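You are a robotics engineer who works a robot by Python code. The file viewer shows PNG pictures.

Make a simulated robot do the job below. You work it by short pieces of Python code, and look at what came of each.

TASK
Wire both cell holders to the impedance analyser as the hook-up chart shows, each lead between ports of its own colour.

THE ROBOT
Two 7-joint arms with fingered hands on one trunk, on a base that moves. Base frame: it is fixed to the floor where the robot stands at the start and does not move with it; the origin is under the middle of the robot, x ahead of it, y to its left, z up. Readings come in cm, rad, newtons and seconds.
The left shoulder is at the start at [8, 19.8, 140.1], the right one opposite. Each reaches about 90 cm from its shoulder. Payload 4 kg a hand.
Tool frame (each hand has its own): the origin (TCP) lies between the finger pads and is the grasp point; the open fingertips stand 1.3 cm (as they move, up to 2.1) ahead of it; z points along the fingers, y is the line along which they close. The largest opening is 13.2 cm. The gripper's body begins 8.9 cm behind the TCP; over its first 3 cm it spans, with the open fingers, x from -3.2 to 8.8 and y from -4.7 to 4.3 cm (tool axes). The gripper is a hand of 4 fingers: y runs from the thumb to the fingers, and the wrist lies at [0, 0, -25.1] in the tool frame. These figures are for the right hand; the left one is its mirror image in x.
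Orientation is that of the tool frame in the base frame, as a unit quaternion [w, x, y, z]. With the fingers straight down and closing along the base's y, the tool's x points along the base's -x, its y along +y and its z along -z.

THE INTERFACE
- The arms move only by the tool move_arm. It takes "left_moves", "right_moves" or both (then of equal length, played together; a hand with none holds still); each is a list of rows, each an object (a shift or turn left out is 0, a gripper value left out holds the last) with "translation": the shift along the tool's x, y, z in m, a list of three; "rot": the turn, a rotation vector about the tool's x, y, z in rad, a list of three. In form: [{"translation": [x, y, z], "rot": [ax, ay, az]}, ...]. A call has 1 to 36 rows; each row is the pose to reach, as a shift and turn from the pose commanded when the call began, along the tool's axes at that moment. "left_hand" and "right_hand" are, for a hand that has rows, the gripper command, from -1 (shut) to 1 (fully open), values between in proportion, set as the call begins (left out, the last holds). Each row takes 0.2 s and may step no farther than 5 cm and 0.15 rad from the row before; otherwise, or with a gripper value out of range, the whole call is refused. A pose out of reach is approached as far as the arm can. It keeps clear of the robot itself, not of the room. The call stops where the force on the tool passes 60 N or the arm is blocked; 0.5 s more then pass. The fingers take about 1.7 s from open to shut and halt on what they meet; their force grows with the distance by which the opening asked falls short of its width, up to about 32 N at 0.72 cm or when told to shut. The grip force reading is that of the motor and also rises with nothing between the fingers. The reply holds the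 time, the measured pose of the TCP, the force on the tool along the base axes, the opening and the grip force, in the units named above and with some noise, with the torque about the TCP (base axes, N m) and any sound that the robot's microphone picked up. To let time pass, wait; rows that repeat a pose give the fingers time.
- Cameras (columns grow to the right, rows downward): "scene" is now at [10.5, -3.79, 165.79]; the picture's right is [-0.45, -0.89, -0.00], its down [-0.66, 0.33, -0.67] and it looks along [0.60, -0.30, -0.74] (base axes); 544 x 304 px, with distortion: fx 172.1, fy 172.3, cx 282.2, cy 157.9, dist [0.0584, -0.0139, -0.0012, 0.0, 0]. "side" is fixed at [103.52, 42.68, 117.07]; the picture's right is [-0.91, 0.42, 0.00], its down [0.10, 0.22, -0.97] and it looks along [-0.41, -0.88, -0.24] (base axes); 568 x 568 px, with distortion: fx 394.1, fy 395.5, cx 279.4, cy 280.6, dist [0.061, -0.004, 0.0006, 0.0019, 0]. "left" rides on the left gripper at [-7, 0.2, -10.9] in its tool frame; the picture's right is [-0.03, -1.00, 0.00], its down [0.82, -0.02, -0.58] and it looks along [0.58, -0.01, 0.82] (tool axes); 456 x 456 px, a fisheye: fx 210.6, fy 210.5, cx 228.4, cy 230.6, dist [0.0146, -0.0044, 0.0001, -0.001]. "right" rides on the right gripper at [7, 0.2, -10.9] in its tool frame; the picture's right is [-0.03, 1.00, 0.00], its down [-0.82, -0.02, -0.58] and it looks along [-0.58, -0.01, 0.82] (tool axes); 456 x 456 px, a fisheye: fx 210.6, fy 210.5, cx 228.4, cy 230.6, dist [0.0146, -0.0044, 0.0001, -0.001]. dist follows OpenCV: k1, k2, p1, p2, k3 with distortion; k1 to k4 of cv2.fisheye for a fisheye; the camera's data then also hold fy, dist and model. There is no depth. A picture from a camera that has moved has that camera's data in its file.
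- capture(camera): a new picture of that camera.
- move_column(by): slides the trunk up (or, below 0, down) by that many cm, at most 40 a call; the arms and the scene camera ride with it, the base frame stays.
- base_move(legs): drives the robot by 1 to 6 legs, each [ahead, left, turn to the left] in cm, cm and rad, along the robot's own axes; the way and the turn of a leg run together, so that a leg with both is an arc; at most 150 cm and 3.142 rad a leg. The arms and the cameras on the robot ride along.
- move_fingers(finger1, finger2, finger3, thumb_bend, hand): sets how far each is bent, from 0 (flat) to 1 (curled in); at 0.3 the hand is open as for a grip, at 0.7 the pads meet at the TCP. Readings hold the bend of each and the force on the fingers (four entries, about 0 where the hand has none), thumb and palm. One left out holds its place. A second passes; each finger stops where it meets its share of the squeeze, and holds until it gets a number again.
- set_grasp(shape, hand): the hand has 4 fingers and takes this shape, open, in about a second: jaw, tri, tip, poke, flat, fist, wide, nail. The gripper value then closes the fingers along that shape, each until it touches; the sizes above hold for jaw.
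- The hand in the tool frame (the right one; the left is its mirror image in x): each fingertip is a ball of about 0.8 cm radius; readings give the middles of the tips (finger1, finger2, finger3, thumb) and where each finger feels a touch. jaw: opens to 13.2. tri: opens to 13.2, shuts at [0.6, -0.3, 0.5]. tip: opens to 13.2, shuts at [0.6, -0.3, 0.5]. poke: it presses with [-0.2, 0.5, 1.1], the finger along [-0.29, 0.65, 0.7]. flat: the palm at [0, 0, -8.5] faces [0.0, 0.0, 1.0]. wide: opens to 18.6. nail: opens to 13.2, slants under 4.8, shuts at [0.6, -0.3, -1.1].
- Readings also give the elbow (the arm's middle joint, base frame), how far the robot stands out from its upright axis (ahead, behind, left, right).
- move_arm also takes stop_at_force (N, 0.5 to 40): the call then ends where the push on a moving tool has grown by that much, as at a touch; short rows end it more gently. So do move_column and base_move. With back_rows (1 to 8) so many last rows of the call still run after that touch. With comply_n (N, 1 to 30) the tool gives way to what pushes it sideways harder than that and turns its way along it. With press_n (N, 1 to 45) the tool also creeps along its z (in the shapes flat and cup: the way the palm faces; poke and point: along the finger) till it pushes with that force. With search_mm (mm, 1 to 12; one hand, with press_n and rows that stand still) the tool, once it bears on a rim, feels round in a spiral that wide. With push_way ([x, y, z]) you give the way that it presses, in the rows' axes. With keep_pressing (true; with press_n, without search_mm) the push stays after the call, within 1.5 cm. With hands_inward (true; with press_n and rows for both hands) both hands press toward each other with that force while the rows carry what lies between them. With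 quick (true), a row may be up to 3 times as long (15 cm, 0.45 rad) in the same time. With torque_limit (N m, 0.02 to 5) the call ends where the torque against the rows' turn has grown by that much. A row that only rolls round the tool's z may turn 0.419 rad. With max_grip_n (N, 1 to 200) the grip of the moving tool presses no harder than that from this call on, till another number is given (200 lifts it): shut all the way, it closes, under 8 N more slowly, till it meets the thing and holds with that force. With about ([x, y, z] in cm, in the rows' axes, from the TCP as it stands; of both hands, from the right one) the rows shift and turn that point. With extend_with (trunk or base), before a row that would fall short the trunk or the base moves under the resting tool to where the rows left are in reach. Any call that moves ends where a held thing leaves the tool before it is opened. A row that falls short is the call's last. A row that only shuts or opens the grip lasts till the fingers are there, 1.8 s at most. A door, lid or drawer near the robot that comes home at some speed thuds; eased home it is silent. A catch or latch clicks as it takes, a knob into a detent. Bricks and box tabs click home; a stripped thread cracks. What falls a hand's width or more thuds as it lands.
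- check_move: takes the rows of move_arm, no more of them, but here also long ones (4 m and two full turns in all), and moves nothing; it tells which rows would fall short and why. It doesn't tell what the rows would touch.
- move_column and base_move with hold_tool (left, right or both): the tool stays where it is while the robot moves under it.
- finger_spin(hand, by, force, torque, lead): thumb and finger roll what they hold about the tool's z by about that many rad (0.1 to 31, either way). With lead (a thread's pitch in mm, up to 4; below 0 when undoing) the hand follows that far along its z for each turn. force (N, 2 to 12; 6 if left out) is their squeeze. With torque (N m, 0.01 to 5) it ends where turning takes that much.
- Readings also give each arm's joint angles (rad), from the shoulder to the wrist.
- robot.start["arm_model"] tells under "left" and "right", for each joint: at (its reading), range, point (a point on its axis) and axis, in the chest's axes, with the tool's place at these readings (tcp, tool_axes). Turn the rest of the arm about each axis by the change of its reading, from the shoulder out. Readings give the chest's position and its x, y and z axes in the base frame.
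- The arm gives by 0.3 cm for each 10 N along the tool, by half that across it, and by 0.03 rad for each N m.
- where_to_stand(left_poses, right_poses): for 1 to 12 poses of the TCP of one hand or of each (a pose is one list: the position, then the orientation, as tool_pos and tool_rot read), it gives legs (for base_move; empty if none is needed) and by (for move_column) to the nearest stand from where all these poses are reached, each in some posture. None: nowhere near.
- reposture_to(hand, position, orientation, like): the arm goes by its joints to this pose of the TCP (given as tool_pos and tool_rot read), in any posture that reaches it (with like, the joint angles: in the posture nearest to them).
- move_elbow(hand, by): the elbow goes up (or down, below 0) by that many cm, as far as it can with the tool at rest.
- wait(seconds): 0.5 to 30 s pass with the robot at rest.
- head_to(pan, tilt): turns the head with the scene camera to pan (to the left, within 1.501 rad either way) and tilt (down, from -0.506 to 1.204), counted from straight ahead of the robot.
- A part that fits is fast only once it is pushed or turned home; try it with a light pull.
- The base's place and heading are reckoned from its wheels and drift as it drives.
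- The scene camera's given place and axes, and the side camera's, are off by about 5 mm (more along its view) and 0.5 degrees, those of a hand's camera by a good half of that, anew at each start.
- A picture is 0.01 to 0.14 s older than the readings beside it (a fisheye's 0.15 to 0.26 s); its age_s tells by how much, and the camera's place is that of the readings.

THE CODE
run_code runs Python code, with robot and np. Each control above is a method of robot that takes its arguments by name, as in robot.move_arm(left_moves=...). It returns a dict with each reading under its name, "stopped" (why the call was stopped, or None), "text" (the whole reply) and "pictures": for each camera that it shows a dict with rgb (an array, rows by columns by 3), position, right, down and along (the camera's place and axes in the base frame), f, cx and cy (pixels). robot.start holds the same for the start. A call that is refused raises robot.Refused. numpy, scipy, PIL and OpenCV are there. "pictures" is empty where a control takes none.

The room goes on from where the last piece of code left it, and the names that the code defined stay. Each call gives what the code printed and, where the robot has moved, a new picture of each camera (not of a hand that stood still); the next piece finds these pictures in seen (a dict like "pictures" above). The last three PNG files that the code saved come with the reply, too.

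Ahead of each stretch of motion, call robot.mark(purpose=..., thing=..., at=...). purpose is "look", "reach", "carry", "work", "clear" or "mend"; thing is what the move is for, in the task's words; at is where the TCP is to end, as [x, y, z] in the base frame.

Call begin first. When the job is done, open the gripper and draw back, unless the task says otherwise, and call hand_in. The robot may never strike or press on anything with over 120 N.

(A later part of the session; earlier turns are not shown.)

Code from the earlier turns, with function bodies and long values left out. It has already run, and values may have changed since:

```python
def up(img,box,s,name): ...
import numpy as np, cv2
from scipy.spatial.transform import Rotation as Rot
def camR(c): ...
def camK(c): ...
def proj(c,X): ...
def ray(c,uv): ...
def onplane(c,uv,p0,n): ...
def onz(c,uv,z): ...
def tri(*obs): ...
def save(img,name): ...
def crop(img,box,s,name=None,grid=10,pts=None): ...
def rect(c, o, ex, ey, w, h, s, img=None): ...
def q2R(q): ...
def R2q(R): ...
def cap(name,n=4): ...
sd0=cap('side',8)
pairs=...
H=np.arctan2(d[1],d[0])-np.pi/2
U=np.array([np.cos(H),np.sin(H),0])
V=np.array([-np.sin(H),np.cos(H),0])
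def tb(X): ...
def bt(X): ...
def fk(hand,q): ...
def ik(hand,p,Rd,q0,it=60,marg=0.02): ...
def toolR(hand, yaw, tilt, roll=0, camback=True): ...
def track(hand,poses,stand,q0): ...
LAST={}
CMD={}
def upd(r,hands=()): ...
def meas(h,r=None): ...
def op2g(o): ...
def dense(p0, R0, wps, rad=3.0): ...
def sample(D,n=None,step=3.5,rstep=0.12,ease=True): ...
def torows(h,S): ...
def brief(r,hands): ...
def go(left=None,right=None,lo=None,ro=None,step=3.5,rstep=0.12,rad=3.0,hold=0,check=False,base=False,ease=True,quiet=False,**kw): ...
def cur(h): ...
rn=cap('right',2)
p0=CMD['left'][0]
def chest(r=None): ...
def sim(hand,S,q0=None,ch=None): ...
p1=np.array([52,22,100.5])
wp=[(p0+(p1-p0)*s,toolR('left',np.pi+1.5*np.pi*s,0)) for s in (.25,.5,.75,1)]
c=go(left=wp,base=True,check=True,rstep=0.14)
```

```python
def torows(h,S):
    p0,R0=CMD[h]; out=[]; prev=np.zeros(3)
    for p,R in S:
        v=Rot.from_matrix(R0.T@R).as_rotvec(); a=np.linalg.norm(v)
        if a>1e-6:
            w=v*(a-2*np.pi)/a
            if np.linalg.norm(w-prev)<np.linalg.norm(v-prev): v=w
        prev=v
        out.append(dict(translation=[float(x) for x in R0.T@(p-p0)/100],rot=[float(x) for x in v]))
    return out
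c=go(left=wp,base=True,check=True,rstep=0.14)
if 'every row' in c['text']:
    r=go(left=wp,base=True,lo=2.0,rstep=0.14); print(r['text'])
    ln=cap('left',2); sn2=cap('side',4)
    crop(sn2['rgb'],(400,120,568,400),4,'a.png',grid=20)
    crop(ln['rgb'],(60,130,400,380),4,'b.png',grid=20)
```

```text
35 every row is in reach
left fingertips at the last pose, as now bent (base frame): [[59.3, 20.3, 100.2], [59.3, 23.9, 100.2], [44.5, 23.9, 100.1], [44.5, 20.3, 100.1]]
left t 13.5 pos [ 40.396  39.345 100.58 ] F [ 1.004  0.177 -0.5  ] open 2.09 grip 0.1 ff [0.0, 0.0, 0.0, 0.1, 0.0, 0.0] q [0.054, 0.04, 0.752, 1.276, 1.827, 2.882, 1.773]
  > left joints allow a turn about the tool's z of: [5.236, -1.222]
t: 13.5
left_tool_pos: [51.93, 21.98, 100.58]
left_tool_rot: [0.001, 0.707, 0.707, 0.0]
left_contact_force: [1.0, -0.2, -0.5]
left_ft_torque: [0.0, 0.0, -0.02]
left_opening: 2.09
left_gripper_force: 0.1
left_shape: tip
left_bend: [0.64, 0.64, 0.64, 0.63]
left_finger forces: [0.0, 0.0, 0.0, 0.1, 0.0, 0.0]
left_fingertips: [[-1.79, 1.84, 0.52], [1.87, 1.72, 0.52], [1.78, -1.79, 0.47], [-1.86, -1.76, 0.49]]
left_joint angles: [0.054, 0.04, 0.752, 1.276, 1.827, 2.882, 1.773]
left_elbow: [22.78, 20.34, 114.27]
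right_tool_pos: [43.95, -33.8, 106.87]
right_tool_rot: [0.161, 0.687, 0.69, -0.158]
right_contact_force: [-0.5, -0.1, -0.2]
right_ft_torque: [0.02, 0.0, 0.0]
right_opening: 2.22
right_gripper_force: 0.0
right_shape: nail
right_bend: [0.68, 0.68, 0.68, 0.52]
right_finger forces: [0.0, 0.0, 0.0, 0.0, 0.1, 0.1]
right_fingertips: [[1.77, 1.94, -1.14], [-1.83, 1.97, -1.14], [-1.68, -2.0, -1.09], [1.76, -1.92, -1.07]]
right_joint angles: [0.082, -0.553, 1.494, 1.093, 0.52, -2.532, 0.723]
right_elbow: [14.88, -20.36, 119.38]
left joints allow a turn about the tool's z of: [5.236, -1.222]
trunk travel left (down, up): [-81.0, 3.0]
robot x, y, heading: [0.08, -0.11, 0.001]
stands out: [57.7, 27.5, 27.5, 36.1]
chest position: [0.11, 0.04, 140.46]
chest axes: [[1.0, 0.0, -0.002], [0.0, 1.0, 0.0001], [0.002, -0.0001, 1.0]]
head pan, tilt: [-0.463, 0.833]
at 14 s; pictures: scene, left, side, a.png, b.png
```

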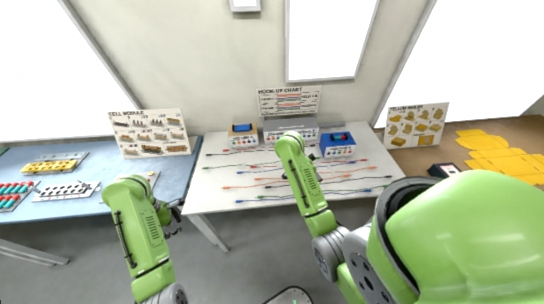

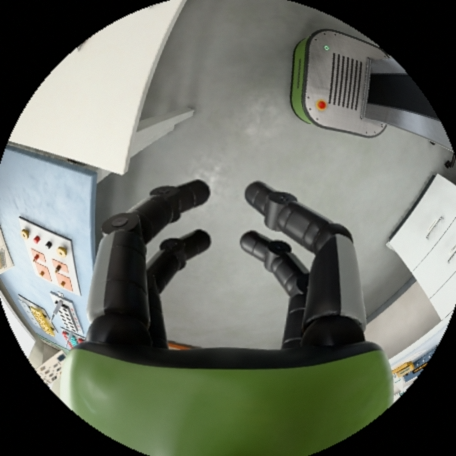

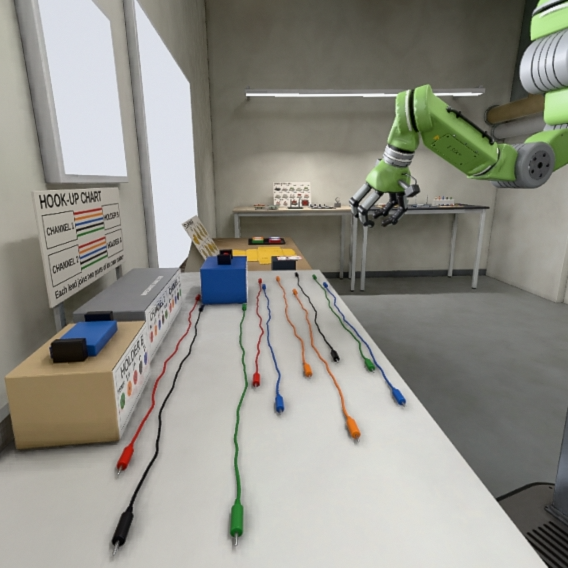

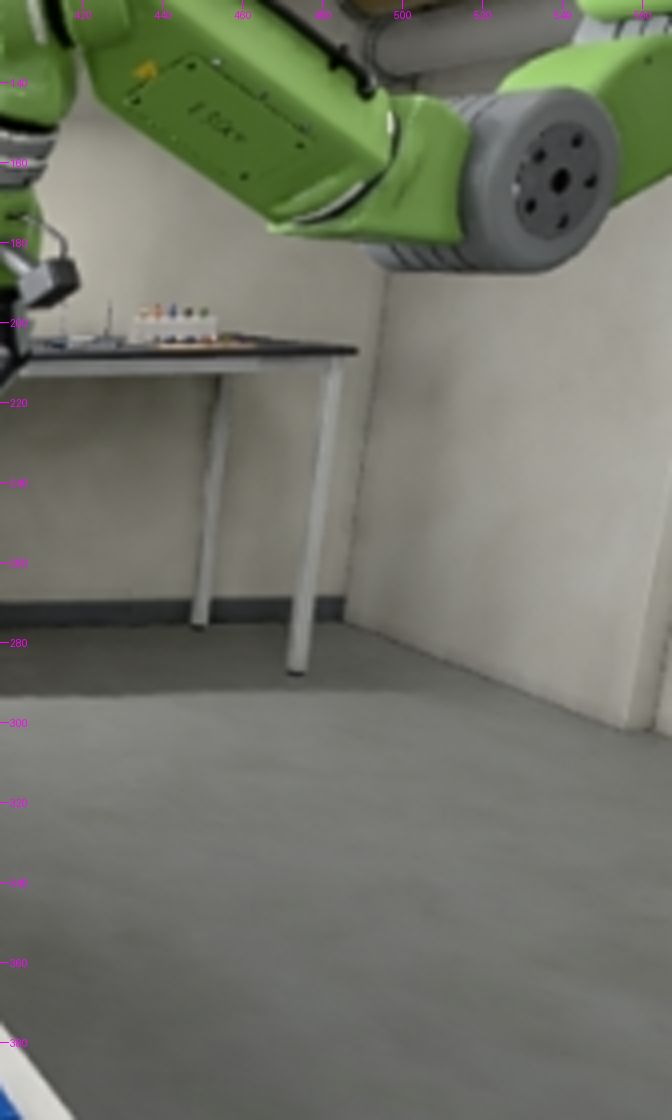

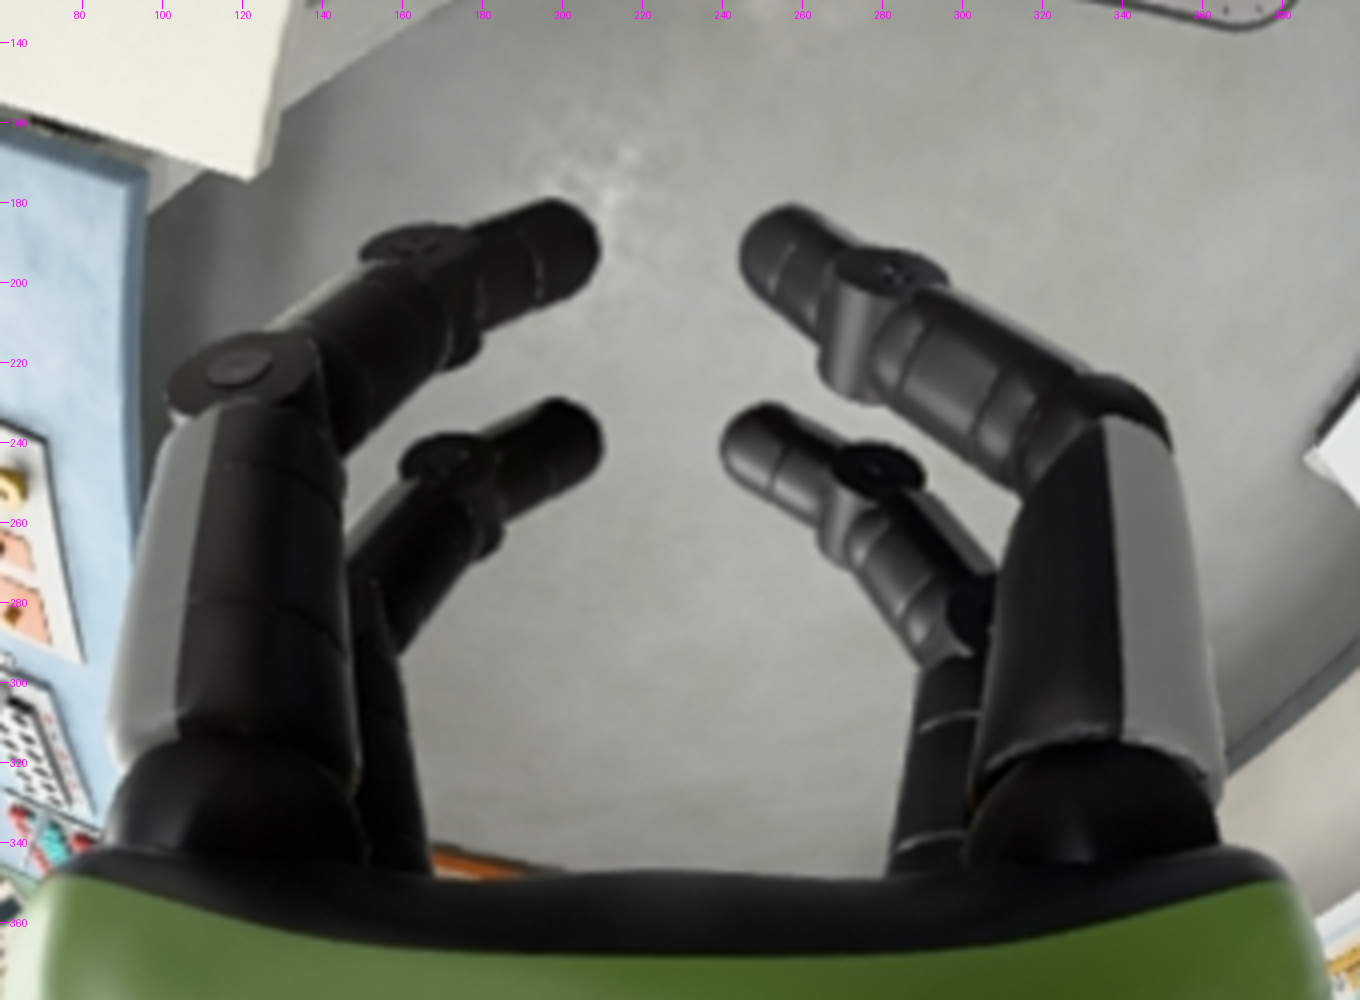

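```python
def toolcam(c,h,r=None):
    p,R=meas(h,r); d=dict(c)
    d['position']=R.T@(np.array(c['position'])-p)
    for k in ['right','down','along']: d[k]=R.T@np.array(c[k])
    return d
lt=toolcam(ln,'left'); print({k:lt[k] for k in ['position','right','down','along']})
print(proj(lt,LAST['left_fingertips']))
for xx in (-2.7,-2.9): print(xx,onplane(lt,[(163.5,190),(283,197),(119,221.5)],[xx,0,0],[1,0,0]))
for xx in (0.9,0.7): print(xx,onplane(lt,[(171,244),(279,245),(307,283)],[xx,0,0],[1,0,0]))
a=rect(lt,[1.8,8,-10],[0,-1,0],[0,0,1],16,13,50); b=rect(lt,[-2.7,8,-10],[0,-1,0],[0,0,1],16,13,50)
im=np.hstack([a,b])
for i in range(0,im.shape[1],50): im[:,i]=im[:,i]*.6+np.array([100,0,100])
for i in range(0,im.shape[0],50): im[i]=im[i]*.6+np.array([100,0,100])
save(im*1.4,'a.png')
crop(sn2['rgb'],(330,120,440,240),8,'b.png',grid=20)
```

```text
{'position': array([ -7.075,   0.095, -10.73 ]), 'right': array([-0.025, -1.   ,  0.001]), 'down': array([ 0.816, -0.021, -0.577]), 'along': array([ 0.577, -0.013,  0.816])}
[[196.846 193.044]
 [201.623 241.881]
 [253.018 242.344]
 [257.932 193.546]]
-2.7 [[-2.7    3.346 -1.033]
 [-2.7   -2.683 -1.587]
 [-2.7    4.507 -4.053]]
-2.9 [[-2.9    3.197 -1.477]
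 [-2.9   -2.556 -2.005]
 [-2.9    4.306 -4.359]]
0.9 [[ 0.9    3.408 -0.989]
 [ 0.9   -3.205 -0.871]
 [ 0.9   -4.153 -3.989]]
0.7 [[ 0.7    3.325 -1.234]
 [ 0.7   -3.122 -1.118]
 [ 0.7   -4.047 -4.158]]
at 14 s; pictures: a.png, b.png
```

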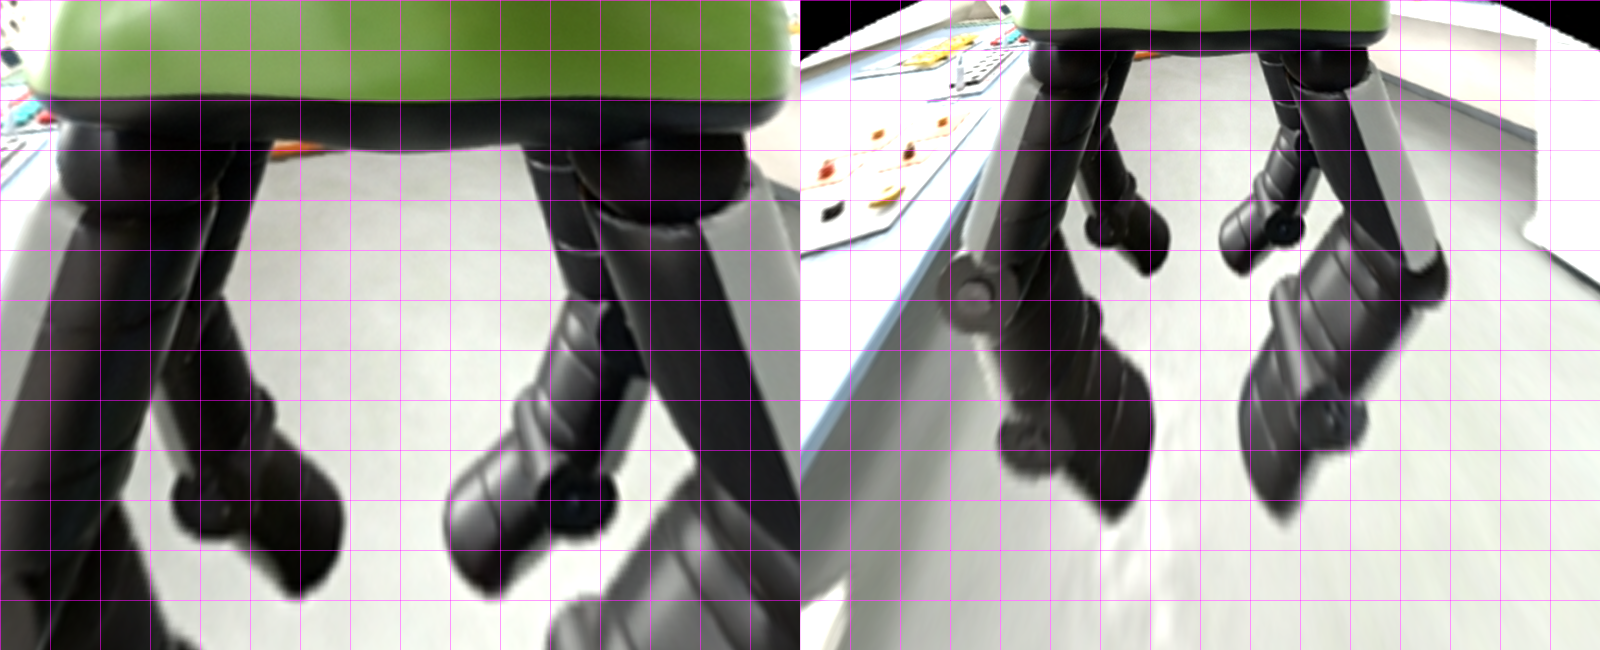

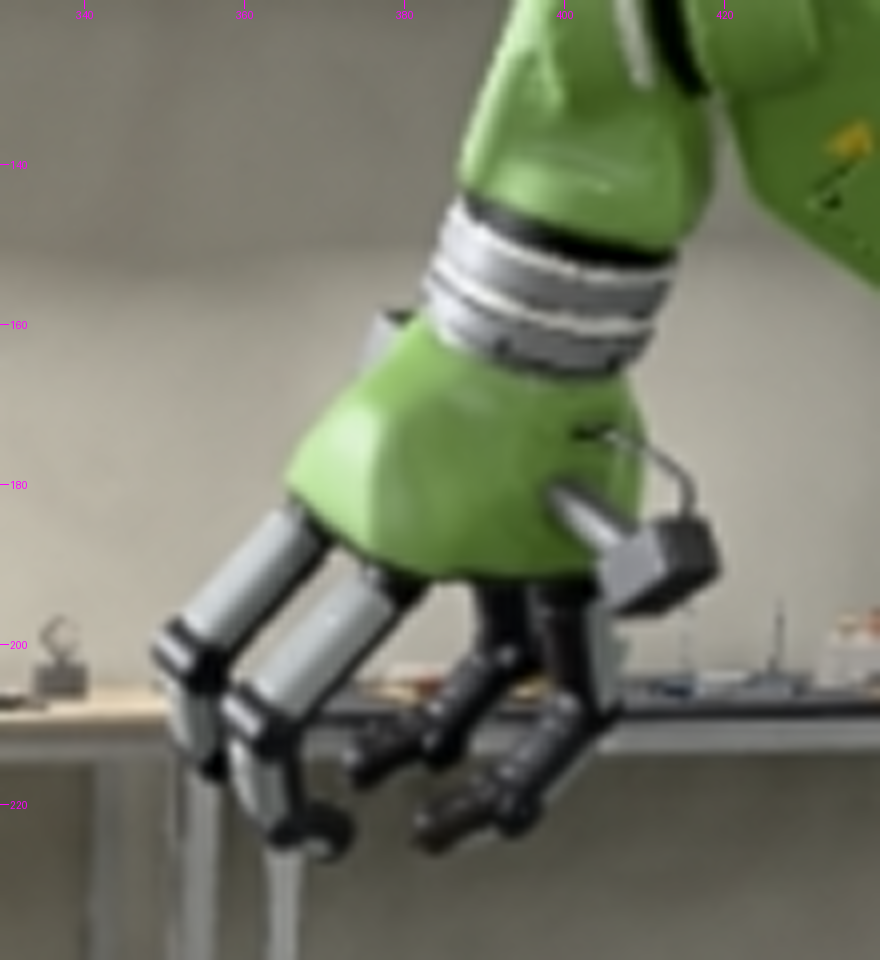

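```python
tgt=bt([36,2,0])[:2]; th=H
c_,s_=np.cos(-th/2),np.sin(-th/2); leg=np.array([[c_,-s_],[s_,c_]])@tgt/(np.sin(th/2)/(th/2))
robot.mark(purpose="reach",thing="red lead",at=[float(x) for x in bt([88,24,94])])
r=upd(robot.base_move(legs=[[float(leg[0]),float(leg[1]),float(th)]]),['left','right']); print(r['stopped'],r['robot x, y, heading'],tb(r['robot x, y, heading'][:2]+[0]))
if not r['stopped']:
    r=upd(robot.move_column(by=-6),['left','right'])
    r=upd(robot.head_to(pan=0,tilt=0.9),['left','right'])
    brief(r,['left','right']); print(r['chest position'])
```

```text
None [33.81, -11.61, -0.375] [35.718  1.467  0.   ]
left t 19.3 pos [87.559 23.711 94.47 ] F [ 0.606 -0.73  -0.5  ] open 2.09 grip 0.0 ff [0.0, 0.1, 0.0, 0.1, 0.0, 0.0] q [0.054, 0.052, 0.723, 1.295, 1.827, 2.882, 1.77]
right t 19.3 pos [ 79.34  -32.034 100.81 ] F [0.657 0.793 0.6  ] open 2.22 grip 0.0 ff [0.1, 0.0, 0.0, 0.0, 0.0, 0.1] q [0.082, -0.548, 1.478, 1.103, 0.518, -2.531, 0.723]
[34.1, -11.24, 134.62]
at 19 s; pictures: scene, right, left, side
```

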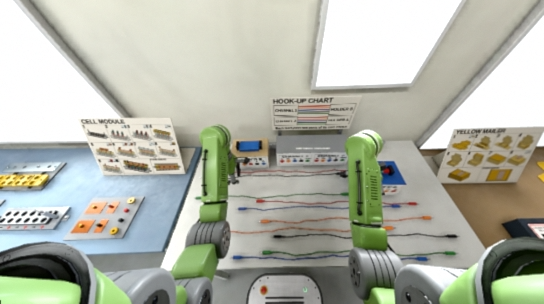

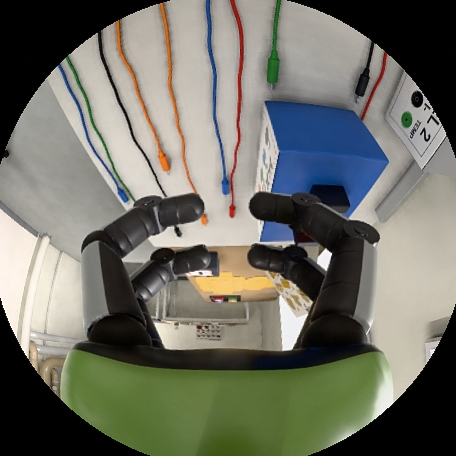

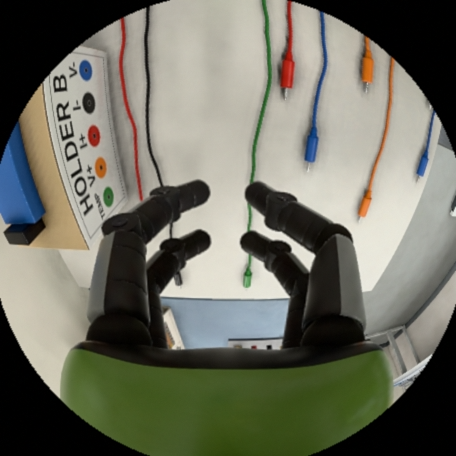

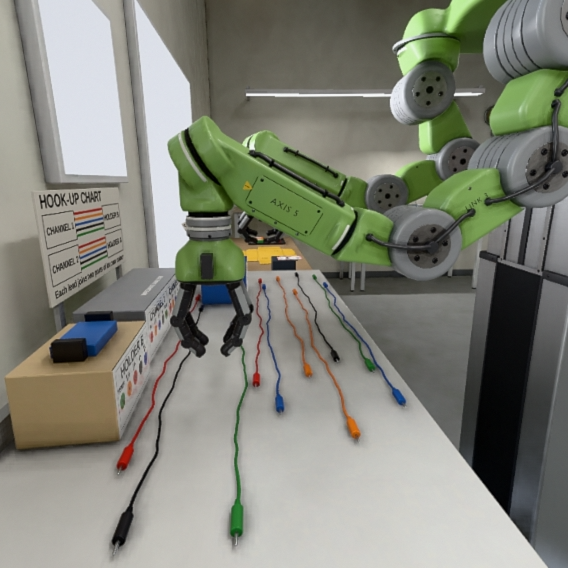

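```python
l1=cap('left',4); r1=cap('right',4); sc1=cap('scene',6); sd1=cap('side',6); L1=dict(LAST)
crop(l1['rgb'],(40,30,220,300),5,'a.png',grid=10)
crop(r1['rgb'],(240,20,456,200),6,'b.png',grid=10)
im=np.rot90(crop(rn['rgb'],(340,140,456,330),6,None,grid=0),2)
im2=crop(sc1['rgb'],(260,90,376,170),8,None,grid=0)
o=np.zeros((max(im.shape[0],im2.shape[0]),im.shape[1]+im2.shape[1],3)); o[:im.shape[0],:im.shape[1]]=im; o[:im2.shape[0],im.shape[1]:]=im2; save(o,'c.png')
```

```text
at 19 s; pictures: a.png, b.png, c.png
```

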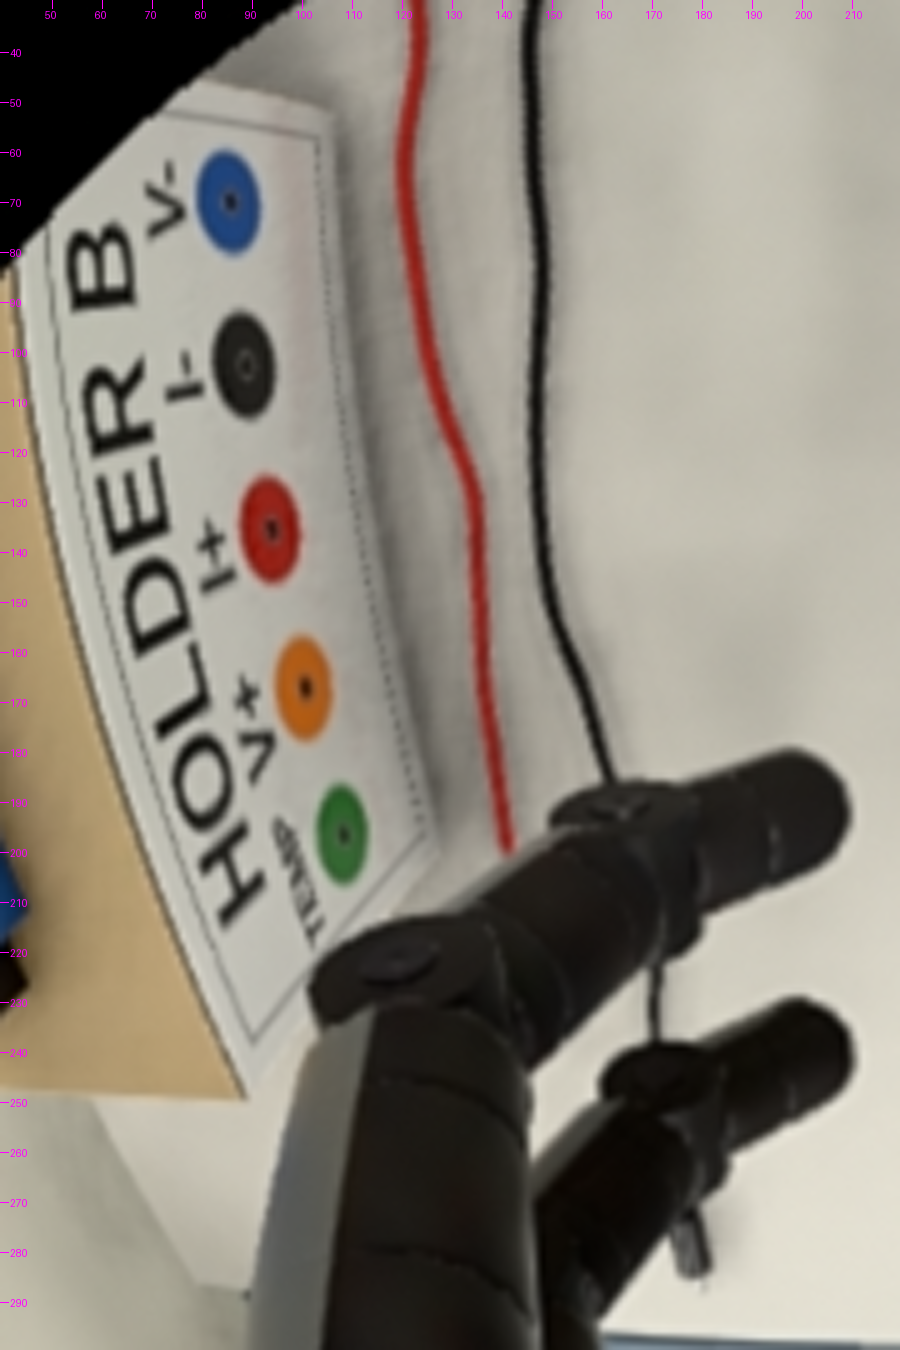

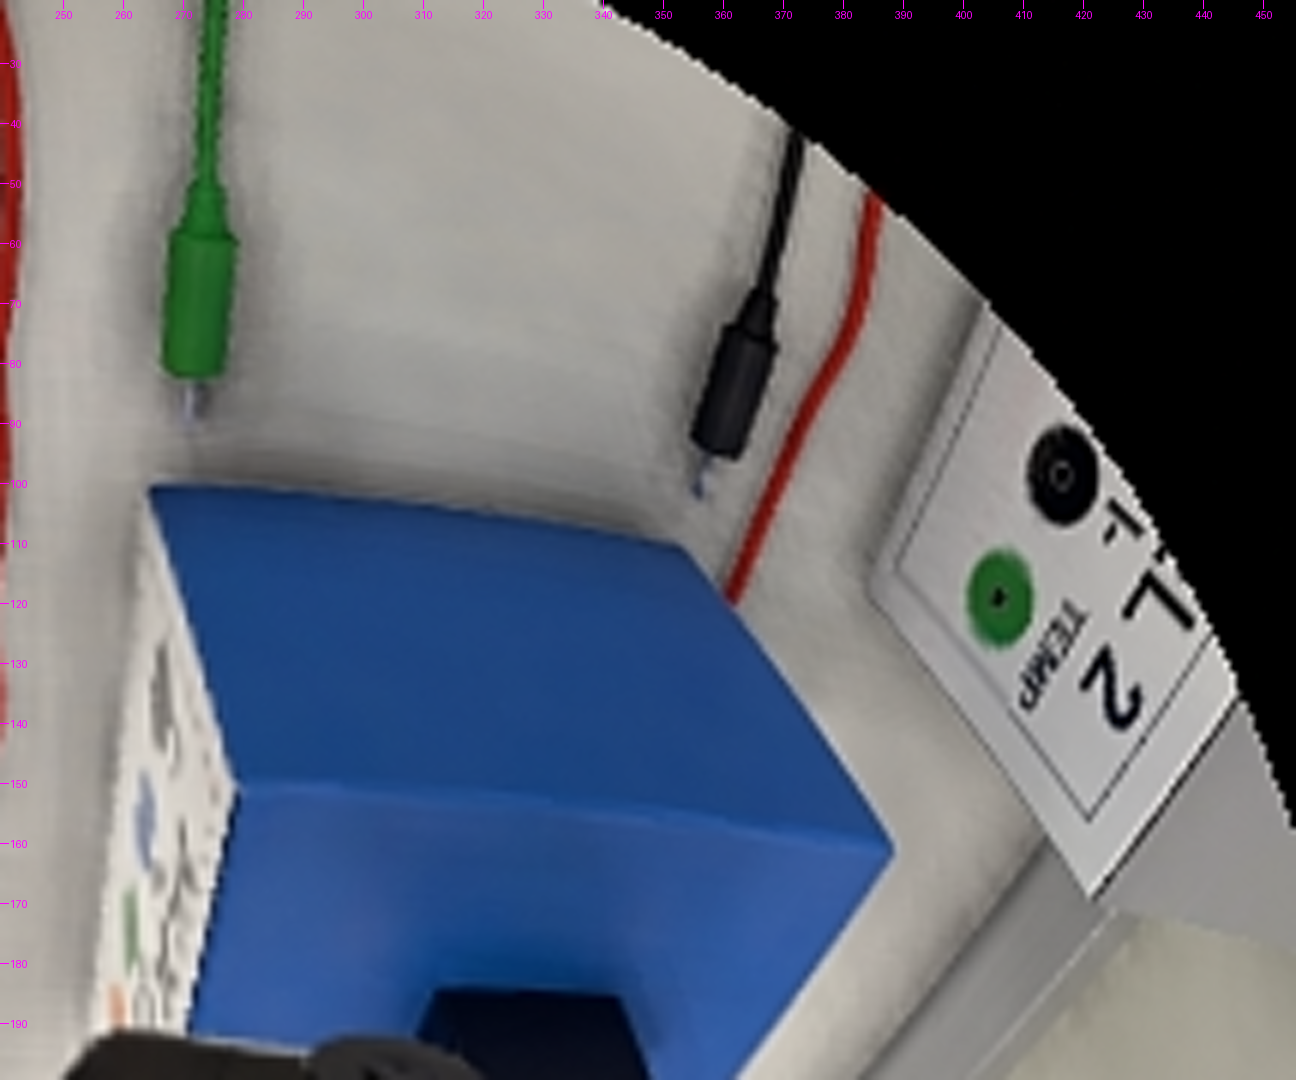

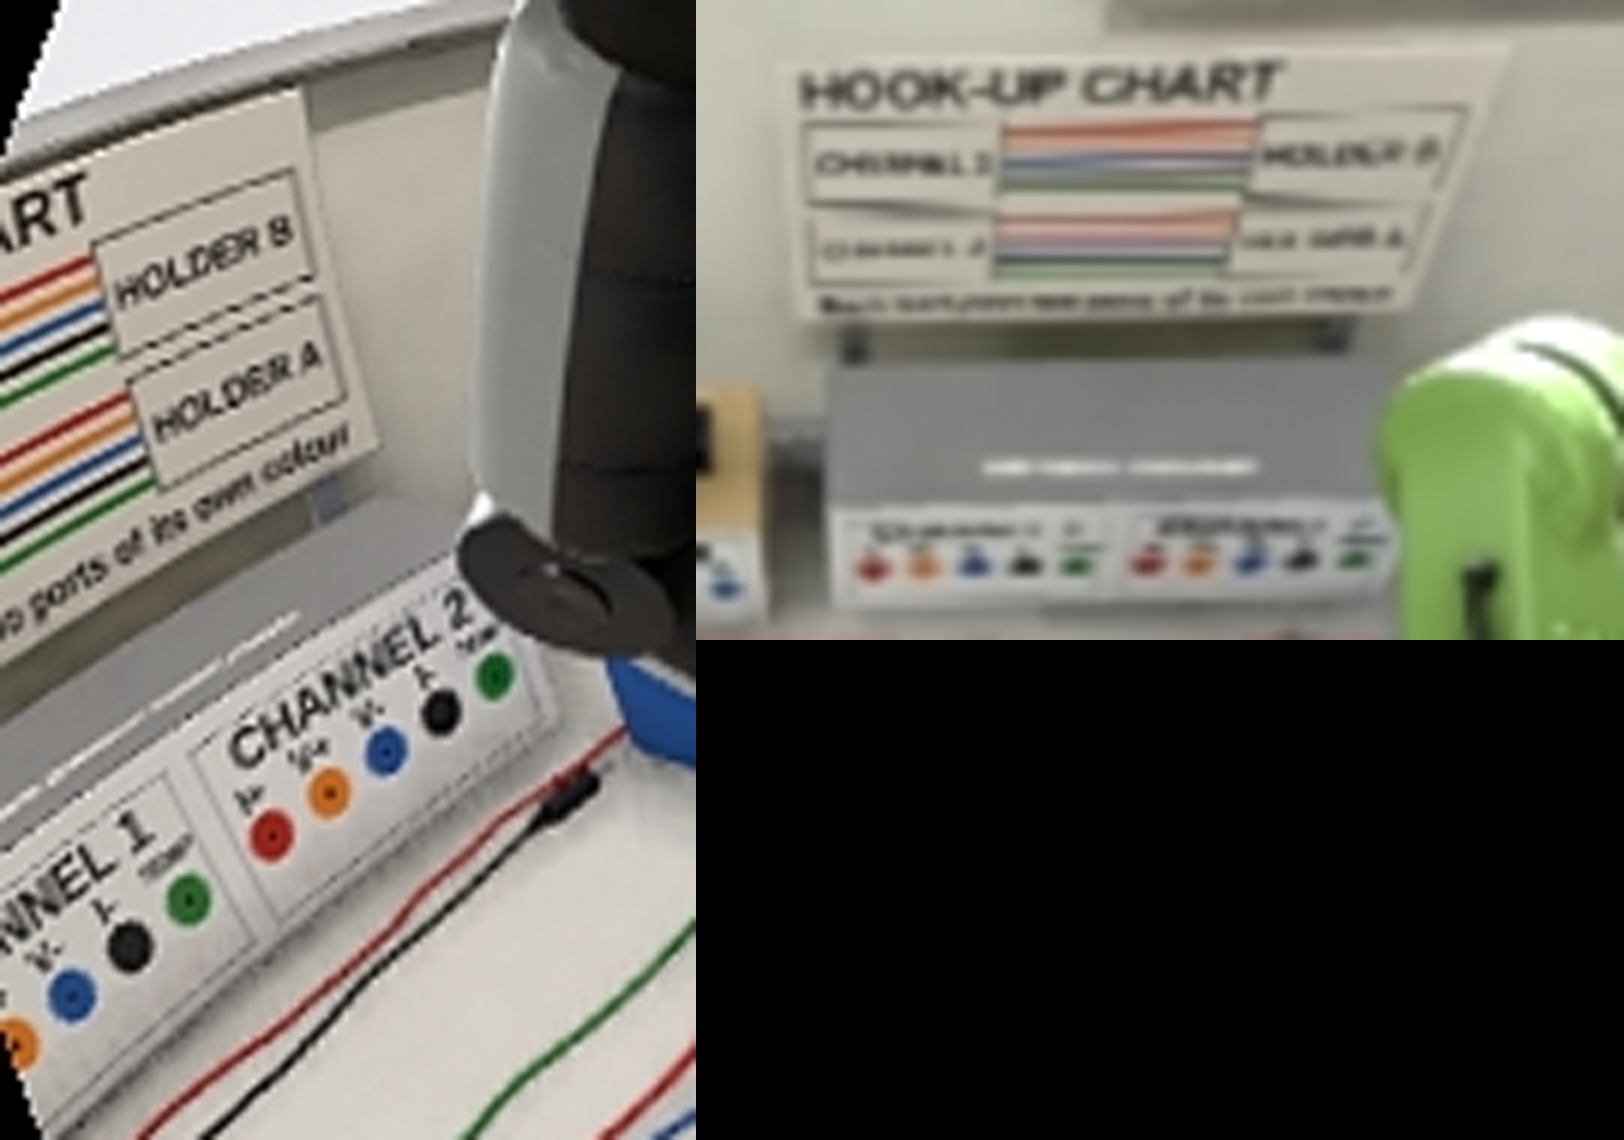

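```python
obsL={'Bb':(85.3,69.7),'Bk':(88.5,102.5),'Br':(93.4,135.2),'Bo':(100.2,167),'Bg':(107.8,196.3),'B_tl':(88.8,249.4)}
for k,uv in obsL.items():
    X,e=tri((l1,uv),(sd0,pairs[k][1])); print(k,tb(X),e, tb(onplane(l1,uv,bt([100,0,0]),U)))
for k,uv,s in [('red2L',(288.3,73),pairs['red2L'][1]),('blu1L',(312,148),pairs['blu1L'][1]),('grn1L',(247.5,279.5),pairs['grn1L'][1])]:
    X,e=tri((l1,uv),(sd0,s)); print(k,tb(X),e)
obsR={'grn1R':((272.7,70),pairs['grn1R'][1]),'blk1R':((361.8,85.3),pairs['blk1R'][1]),'2g':((405.7,118.8),pairs['2g'][1]),'A_tl':((279,151),(246,268.3)),'A_bl':((264.5,100.3),(246,302.3)),'A_tlb':((388.5,161.5),(200.5,268.7)),'A_blb':((353,110.5),(201.5,302.7)),'An_tr':((421.5,169.5),(179,267.7))}
for k,(uv,s) in obsR.items():
    X,e=tri((r1,uv),(sd0,s)); print(k,tb(X),e)
print(tb(l1['position']),tb(r1['position']))
crop(sd1['rgb'],(160,270,270,380),9,'a.png',grid=10,pts=proj(sd1,[meas('left')[0]+meas('left')[1]@np.array(t) for t in LAST['left_fingertips']]))
save(rect(l1,bt([104,46,83.0]),-V,-U,42,42,25),'b.png')
```

```text
Bb [100.124  12.31   87.532] [array([ 1.5, -0.3]), array([-0.7, -0.4])] [100.     12.391  87.952]
Bk [100.086  15.561  87.445] [array([ 1.4, -0.3]), array([-0.7, -0.4])] [100.     15.577  87.808]
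Br [100.055  18.799  87.352] [array([ 1.6, -0.4]), array([-0.9, -0.5])] [100.     18.766  87.71 ]
Bo [99.953 22.093 87.304] [array([ 1.8, -0.5]), array([-1.1, -0.6])] [100.     22.042  87.566]
Bg [99.925 25.409 87.226] [array([ 1.7, -0.5]), array([-1.2, -0.7])] [100.     25.348  87.452]
B_tl [99.898 27.865 92.975] [array([ 1.5, -0.6]), array([-1. , -0.8])] [100.     27.843  93.098]
red2L [81.285 13.303 82.996] [array([ 3.9, -0.1]), array([-2.1,  0.8])]
blu1L [77.705 21.221 82.881] [array([3.7, 0.2]), array([-2.5,  1.2])]
grn1L [83.583 42.364 82.743] [array([ 2.5, -0.1]), array([-3.8,  0.7])]
grn1R [ 84.245 -28.725  83.232] [array([-2.6, -0.4]), array([-1. , -0.2])]
blk1R [ 96.1   -28.848  82.929] [array([-1.3, -0.7]), array([-0.6, -0.4])]
2g [101.457 -29.947  87.497] [array([0.2, 0.1]), array([0.1, 0.1])]
A_tl [ 83.458 -32.653  93.35 ] [array([-3.6, -1. ]), array([-1.1, -0.4])]
A_bl [ 83.638 -32.847  83.169] [array([-2.3, -0.4]), array([-1. , -0.2])]
A_tlb [ 95.97  -32.717  93.334] [array([-0.4, -0.3]), array([-0.1, -0.1])]
A_blb [ 96.138 -32.775  83.288] [array([-0., -0.]), array([-0., -0.])]
An_tr [101.861 -32.819  93.594] [array([0.3, 0.3]), array([0.1, 0.2])]
[ 87.558  16.831 105.42 ] [ 79.517 -21.038 107.48 ]
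at 19 s; pictures: a.png, b.png
```

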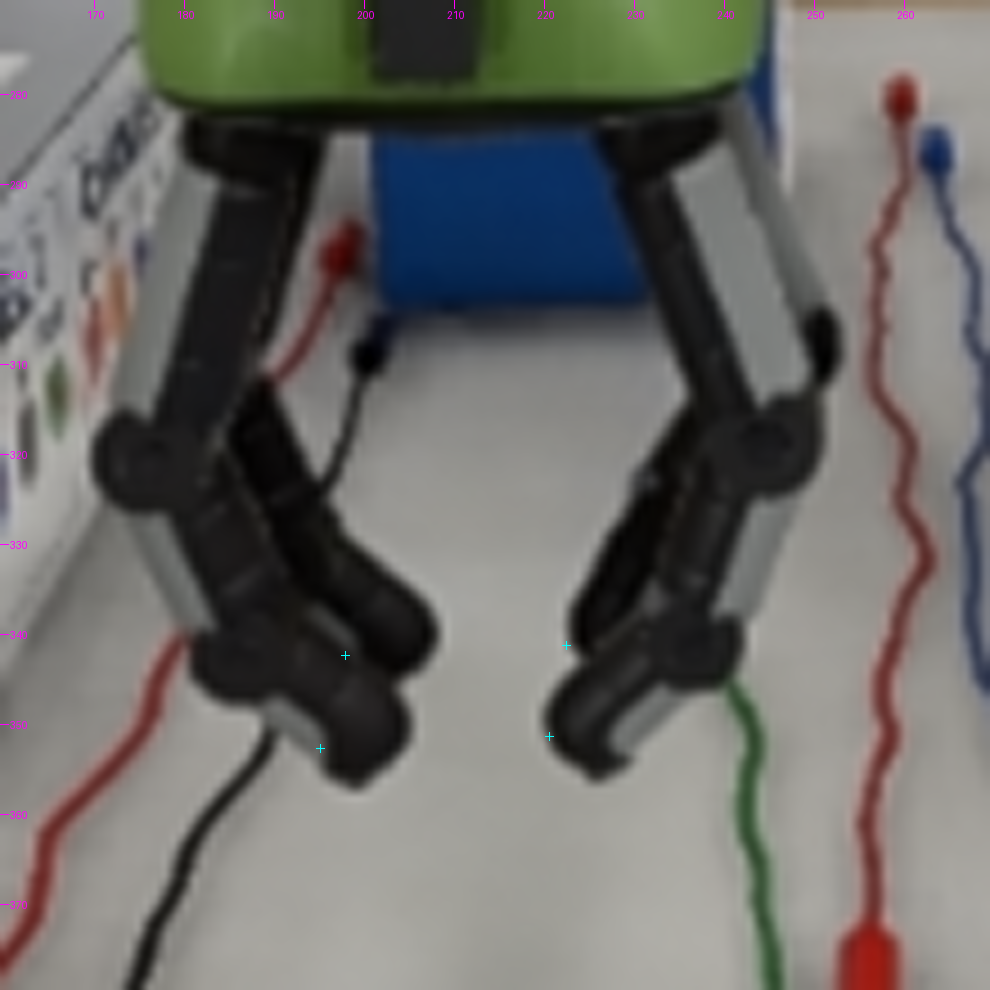

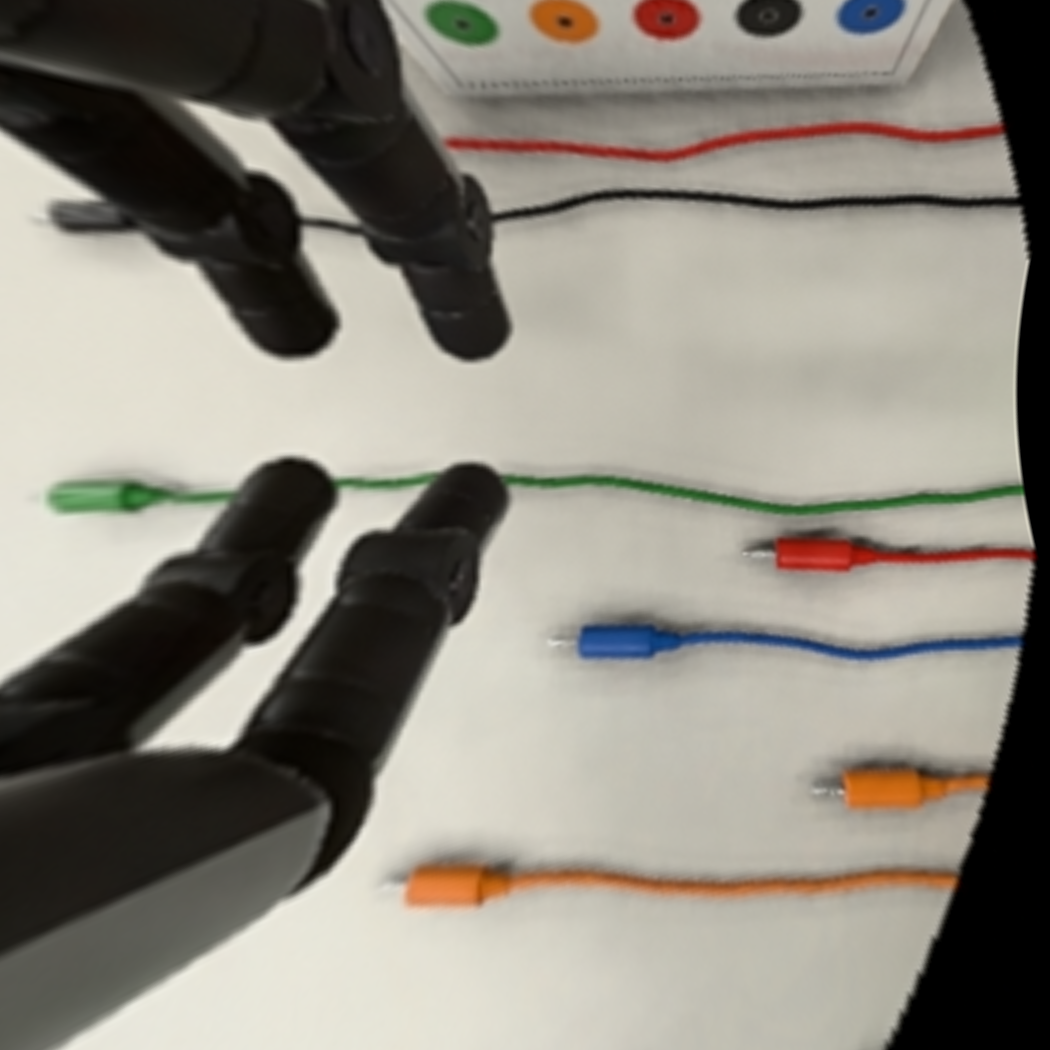

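```python
robot.mark(purpose="reach",thing="red lead",at=[float(x) for x in bt([97.3,32,95])])
upd(robot.set_grasp(shape='jaw',hand='right'))
wl=[(np.array([97.3,32.5,95.2]),toolR('left',np.pi/2,0))]
wr=[(np.array([88,-20,97.5]),toolR('right',-np.pi/2,0))]
c=go(left=wl,right=wr,check=True)
if 'every row' in c['text']:
    r=go(left=wl,right=wr,ro=2.0,hold=2)
    l2=cap('left',4); r2=cap('right',4); sd2=cap('side',4); L2=dict(LAST)
    print(r['right_fingertips'],r['right_bend'])
    save(rect(l2,bt([104,46,83.2]),-V,-U,26,18,45),'a.png')
    save(rect(r2,bt([104,-10,83.2]),-V,-U,32,28,35),'b.png')
```

```text
6 every row is in reach
left fingertips at the last pose, as now bent (base frame): [[103.3, -7.3, 94.8], [104.7, -4.0, 94.8], [101.3, -2.6, 94.8], [100.0, -6.0, 94.8]]
right fingertips at the last pose, as now bent (base frame): [[82.2, -51.7, 97.1], [80.9, -55.0, 97.1], [67.3, -49.7, 97.1], [68.5, -46.3, 97.1]]
left t 23.1 pos [97.047 32.52  95.38 ] F [-0.523 -0.311 -0.9  ] open 2.09 grip 0.0 ff [0.1, 0.0, 0.1, 0.0, 0.0, 0.0] q [0.208, 0.595, 0.279, 1.075, 2.133, 2.534, 1.923]
right t 23.1 pos [ 87.88  -20.106  97.63 ] F [ 0.388 -0.171 -0.4  ] open 1.9 grip 0.0 ff [0.0, 0.0, 0.0, 0.1, 0.1, 0.0] q [0.044, -0.18, 1.449, 0.625, 0.92, -2.419, 0.874]
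  > left_mean force: [0.02, -0.32, 0.02]
  > right_mean force: [0.22, -0.18, -0.1]
  > left joints allow a turn about the tool's z of: [5.236, -1.047]
  > right joints allow a turn about the tool's z of: [2.269, -4.189]
[[1.86, 1.6, 0.48], [-1.83, 1.7, 0.49], [-1.81, -1.7, 0.5], [1.77, -1.78, 0.65]] [0.64, 0.64, 0.64, 0.64]
at 23 s; pictures: scene, right, left, side, a.png, b.png
```

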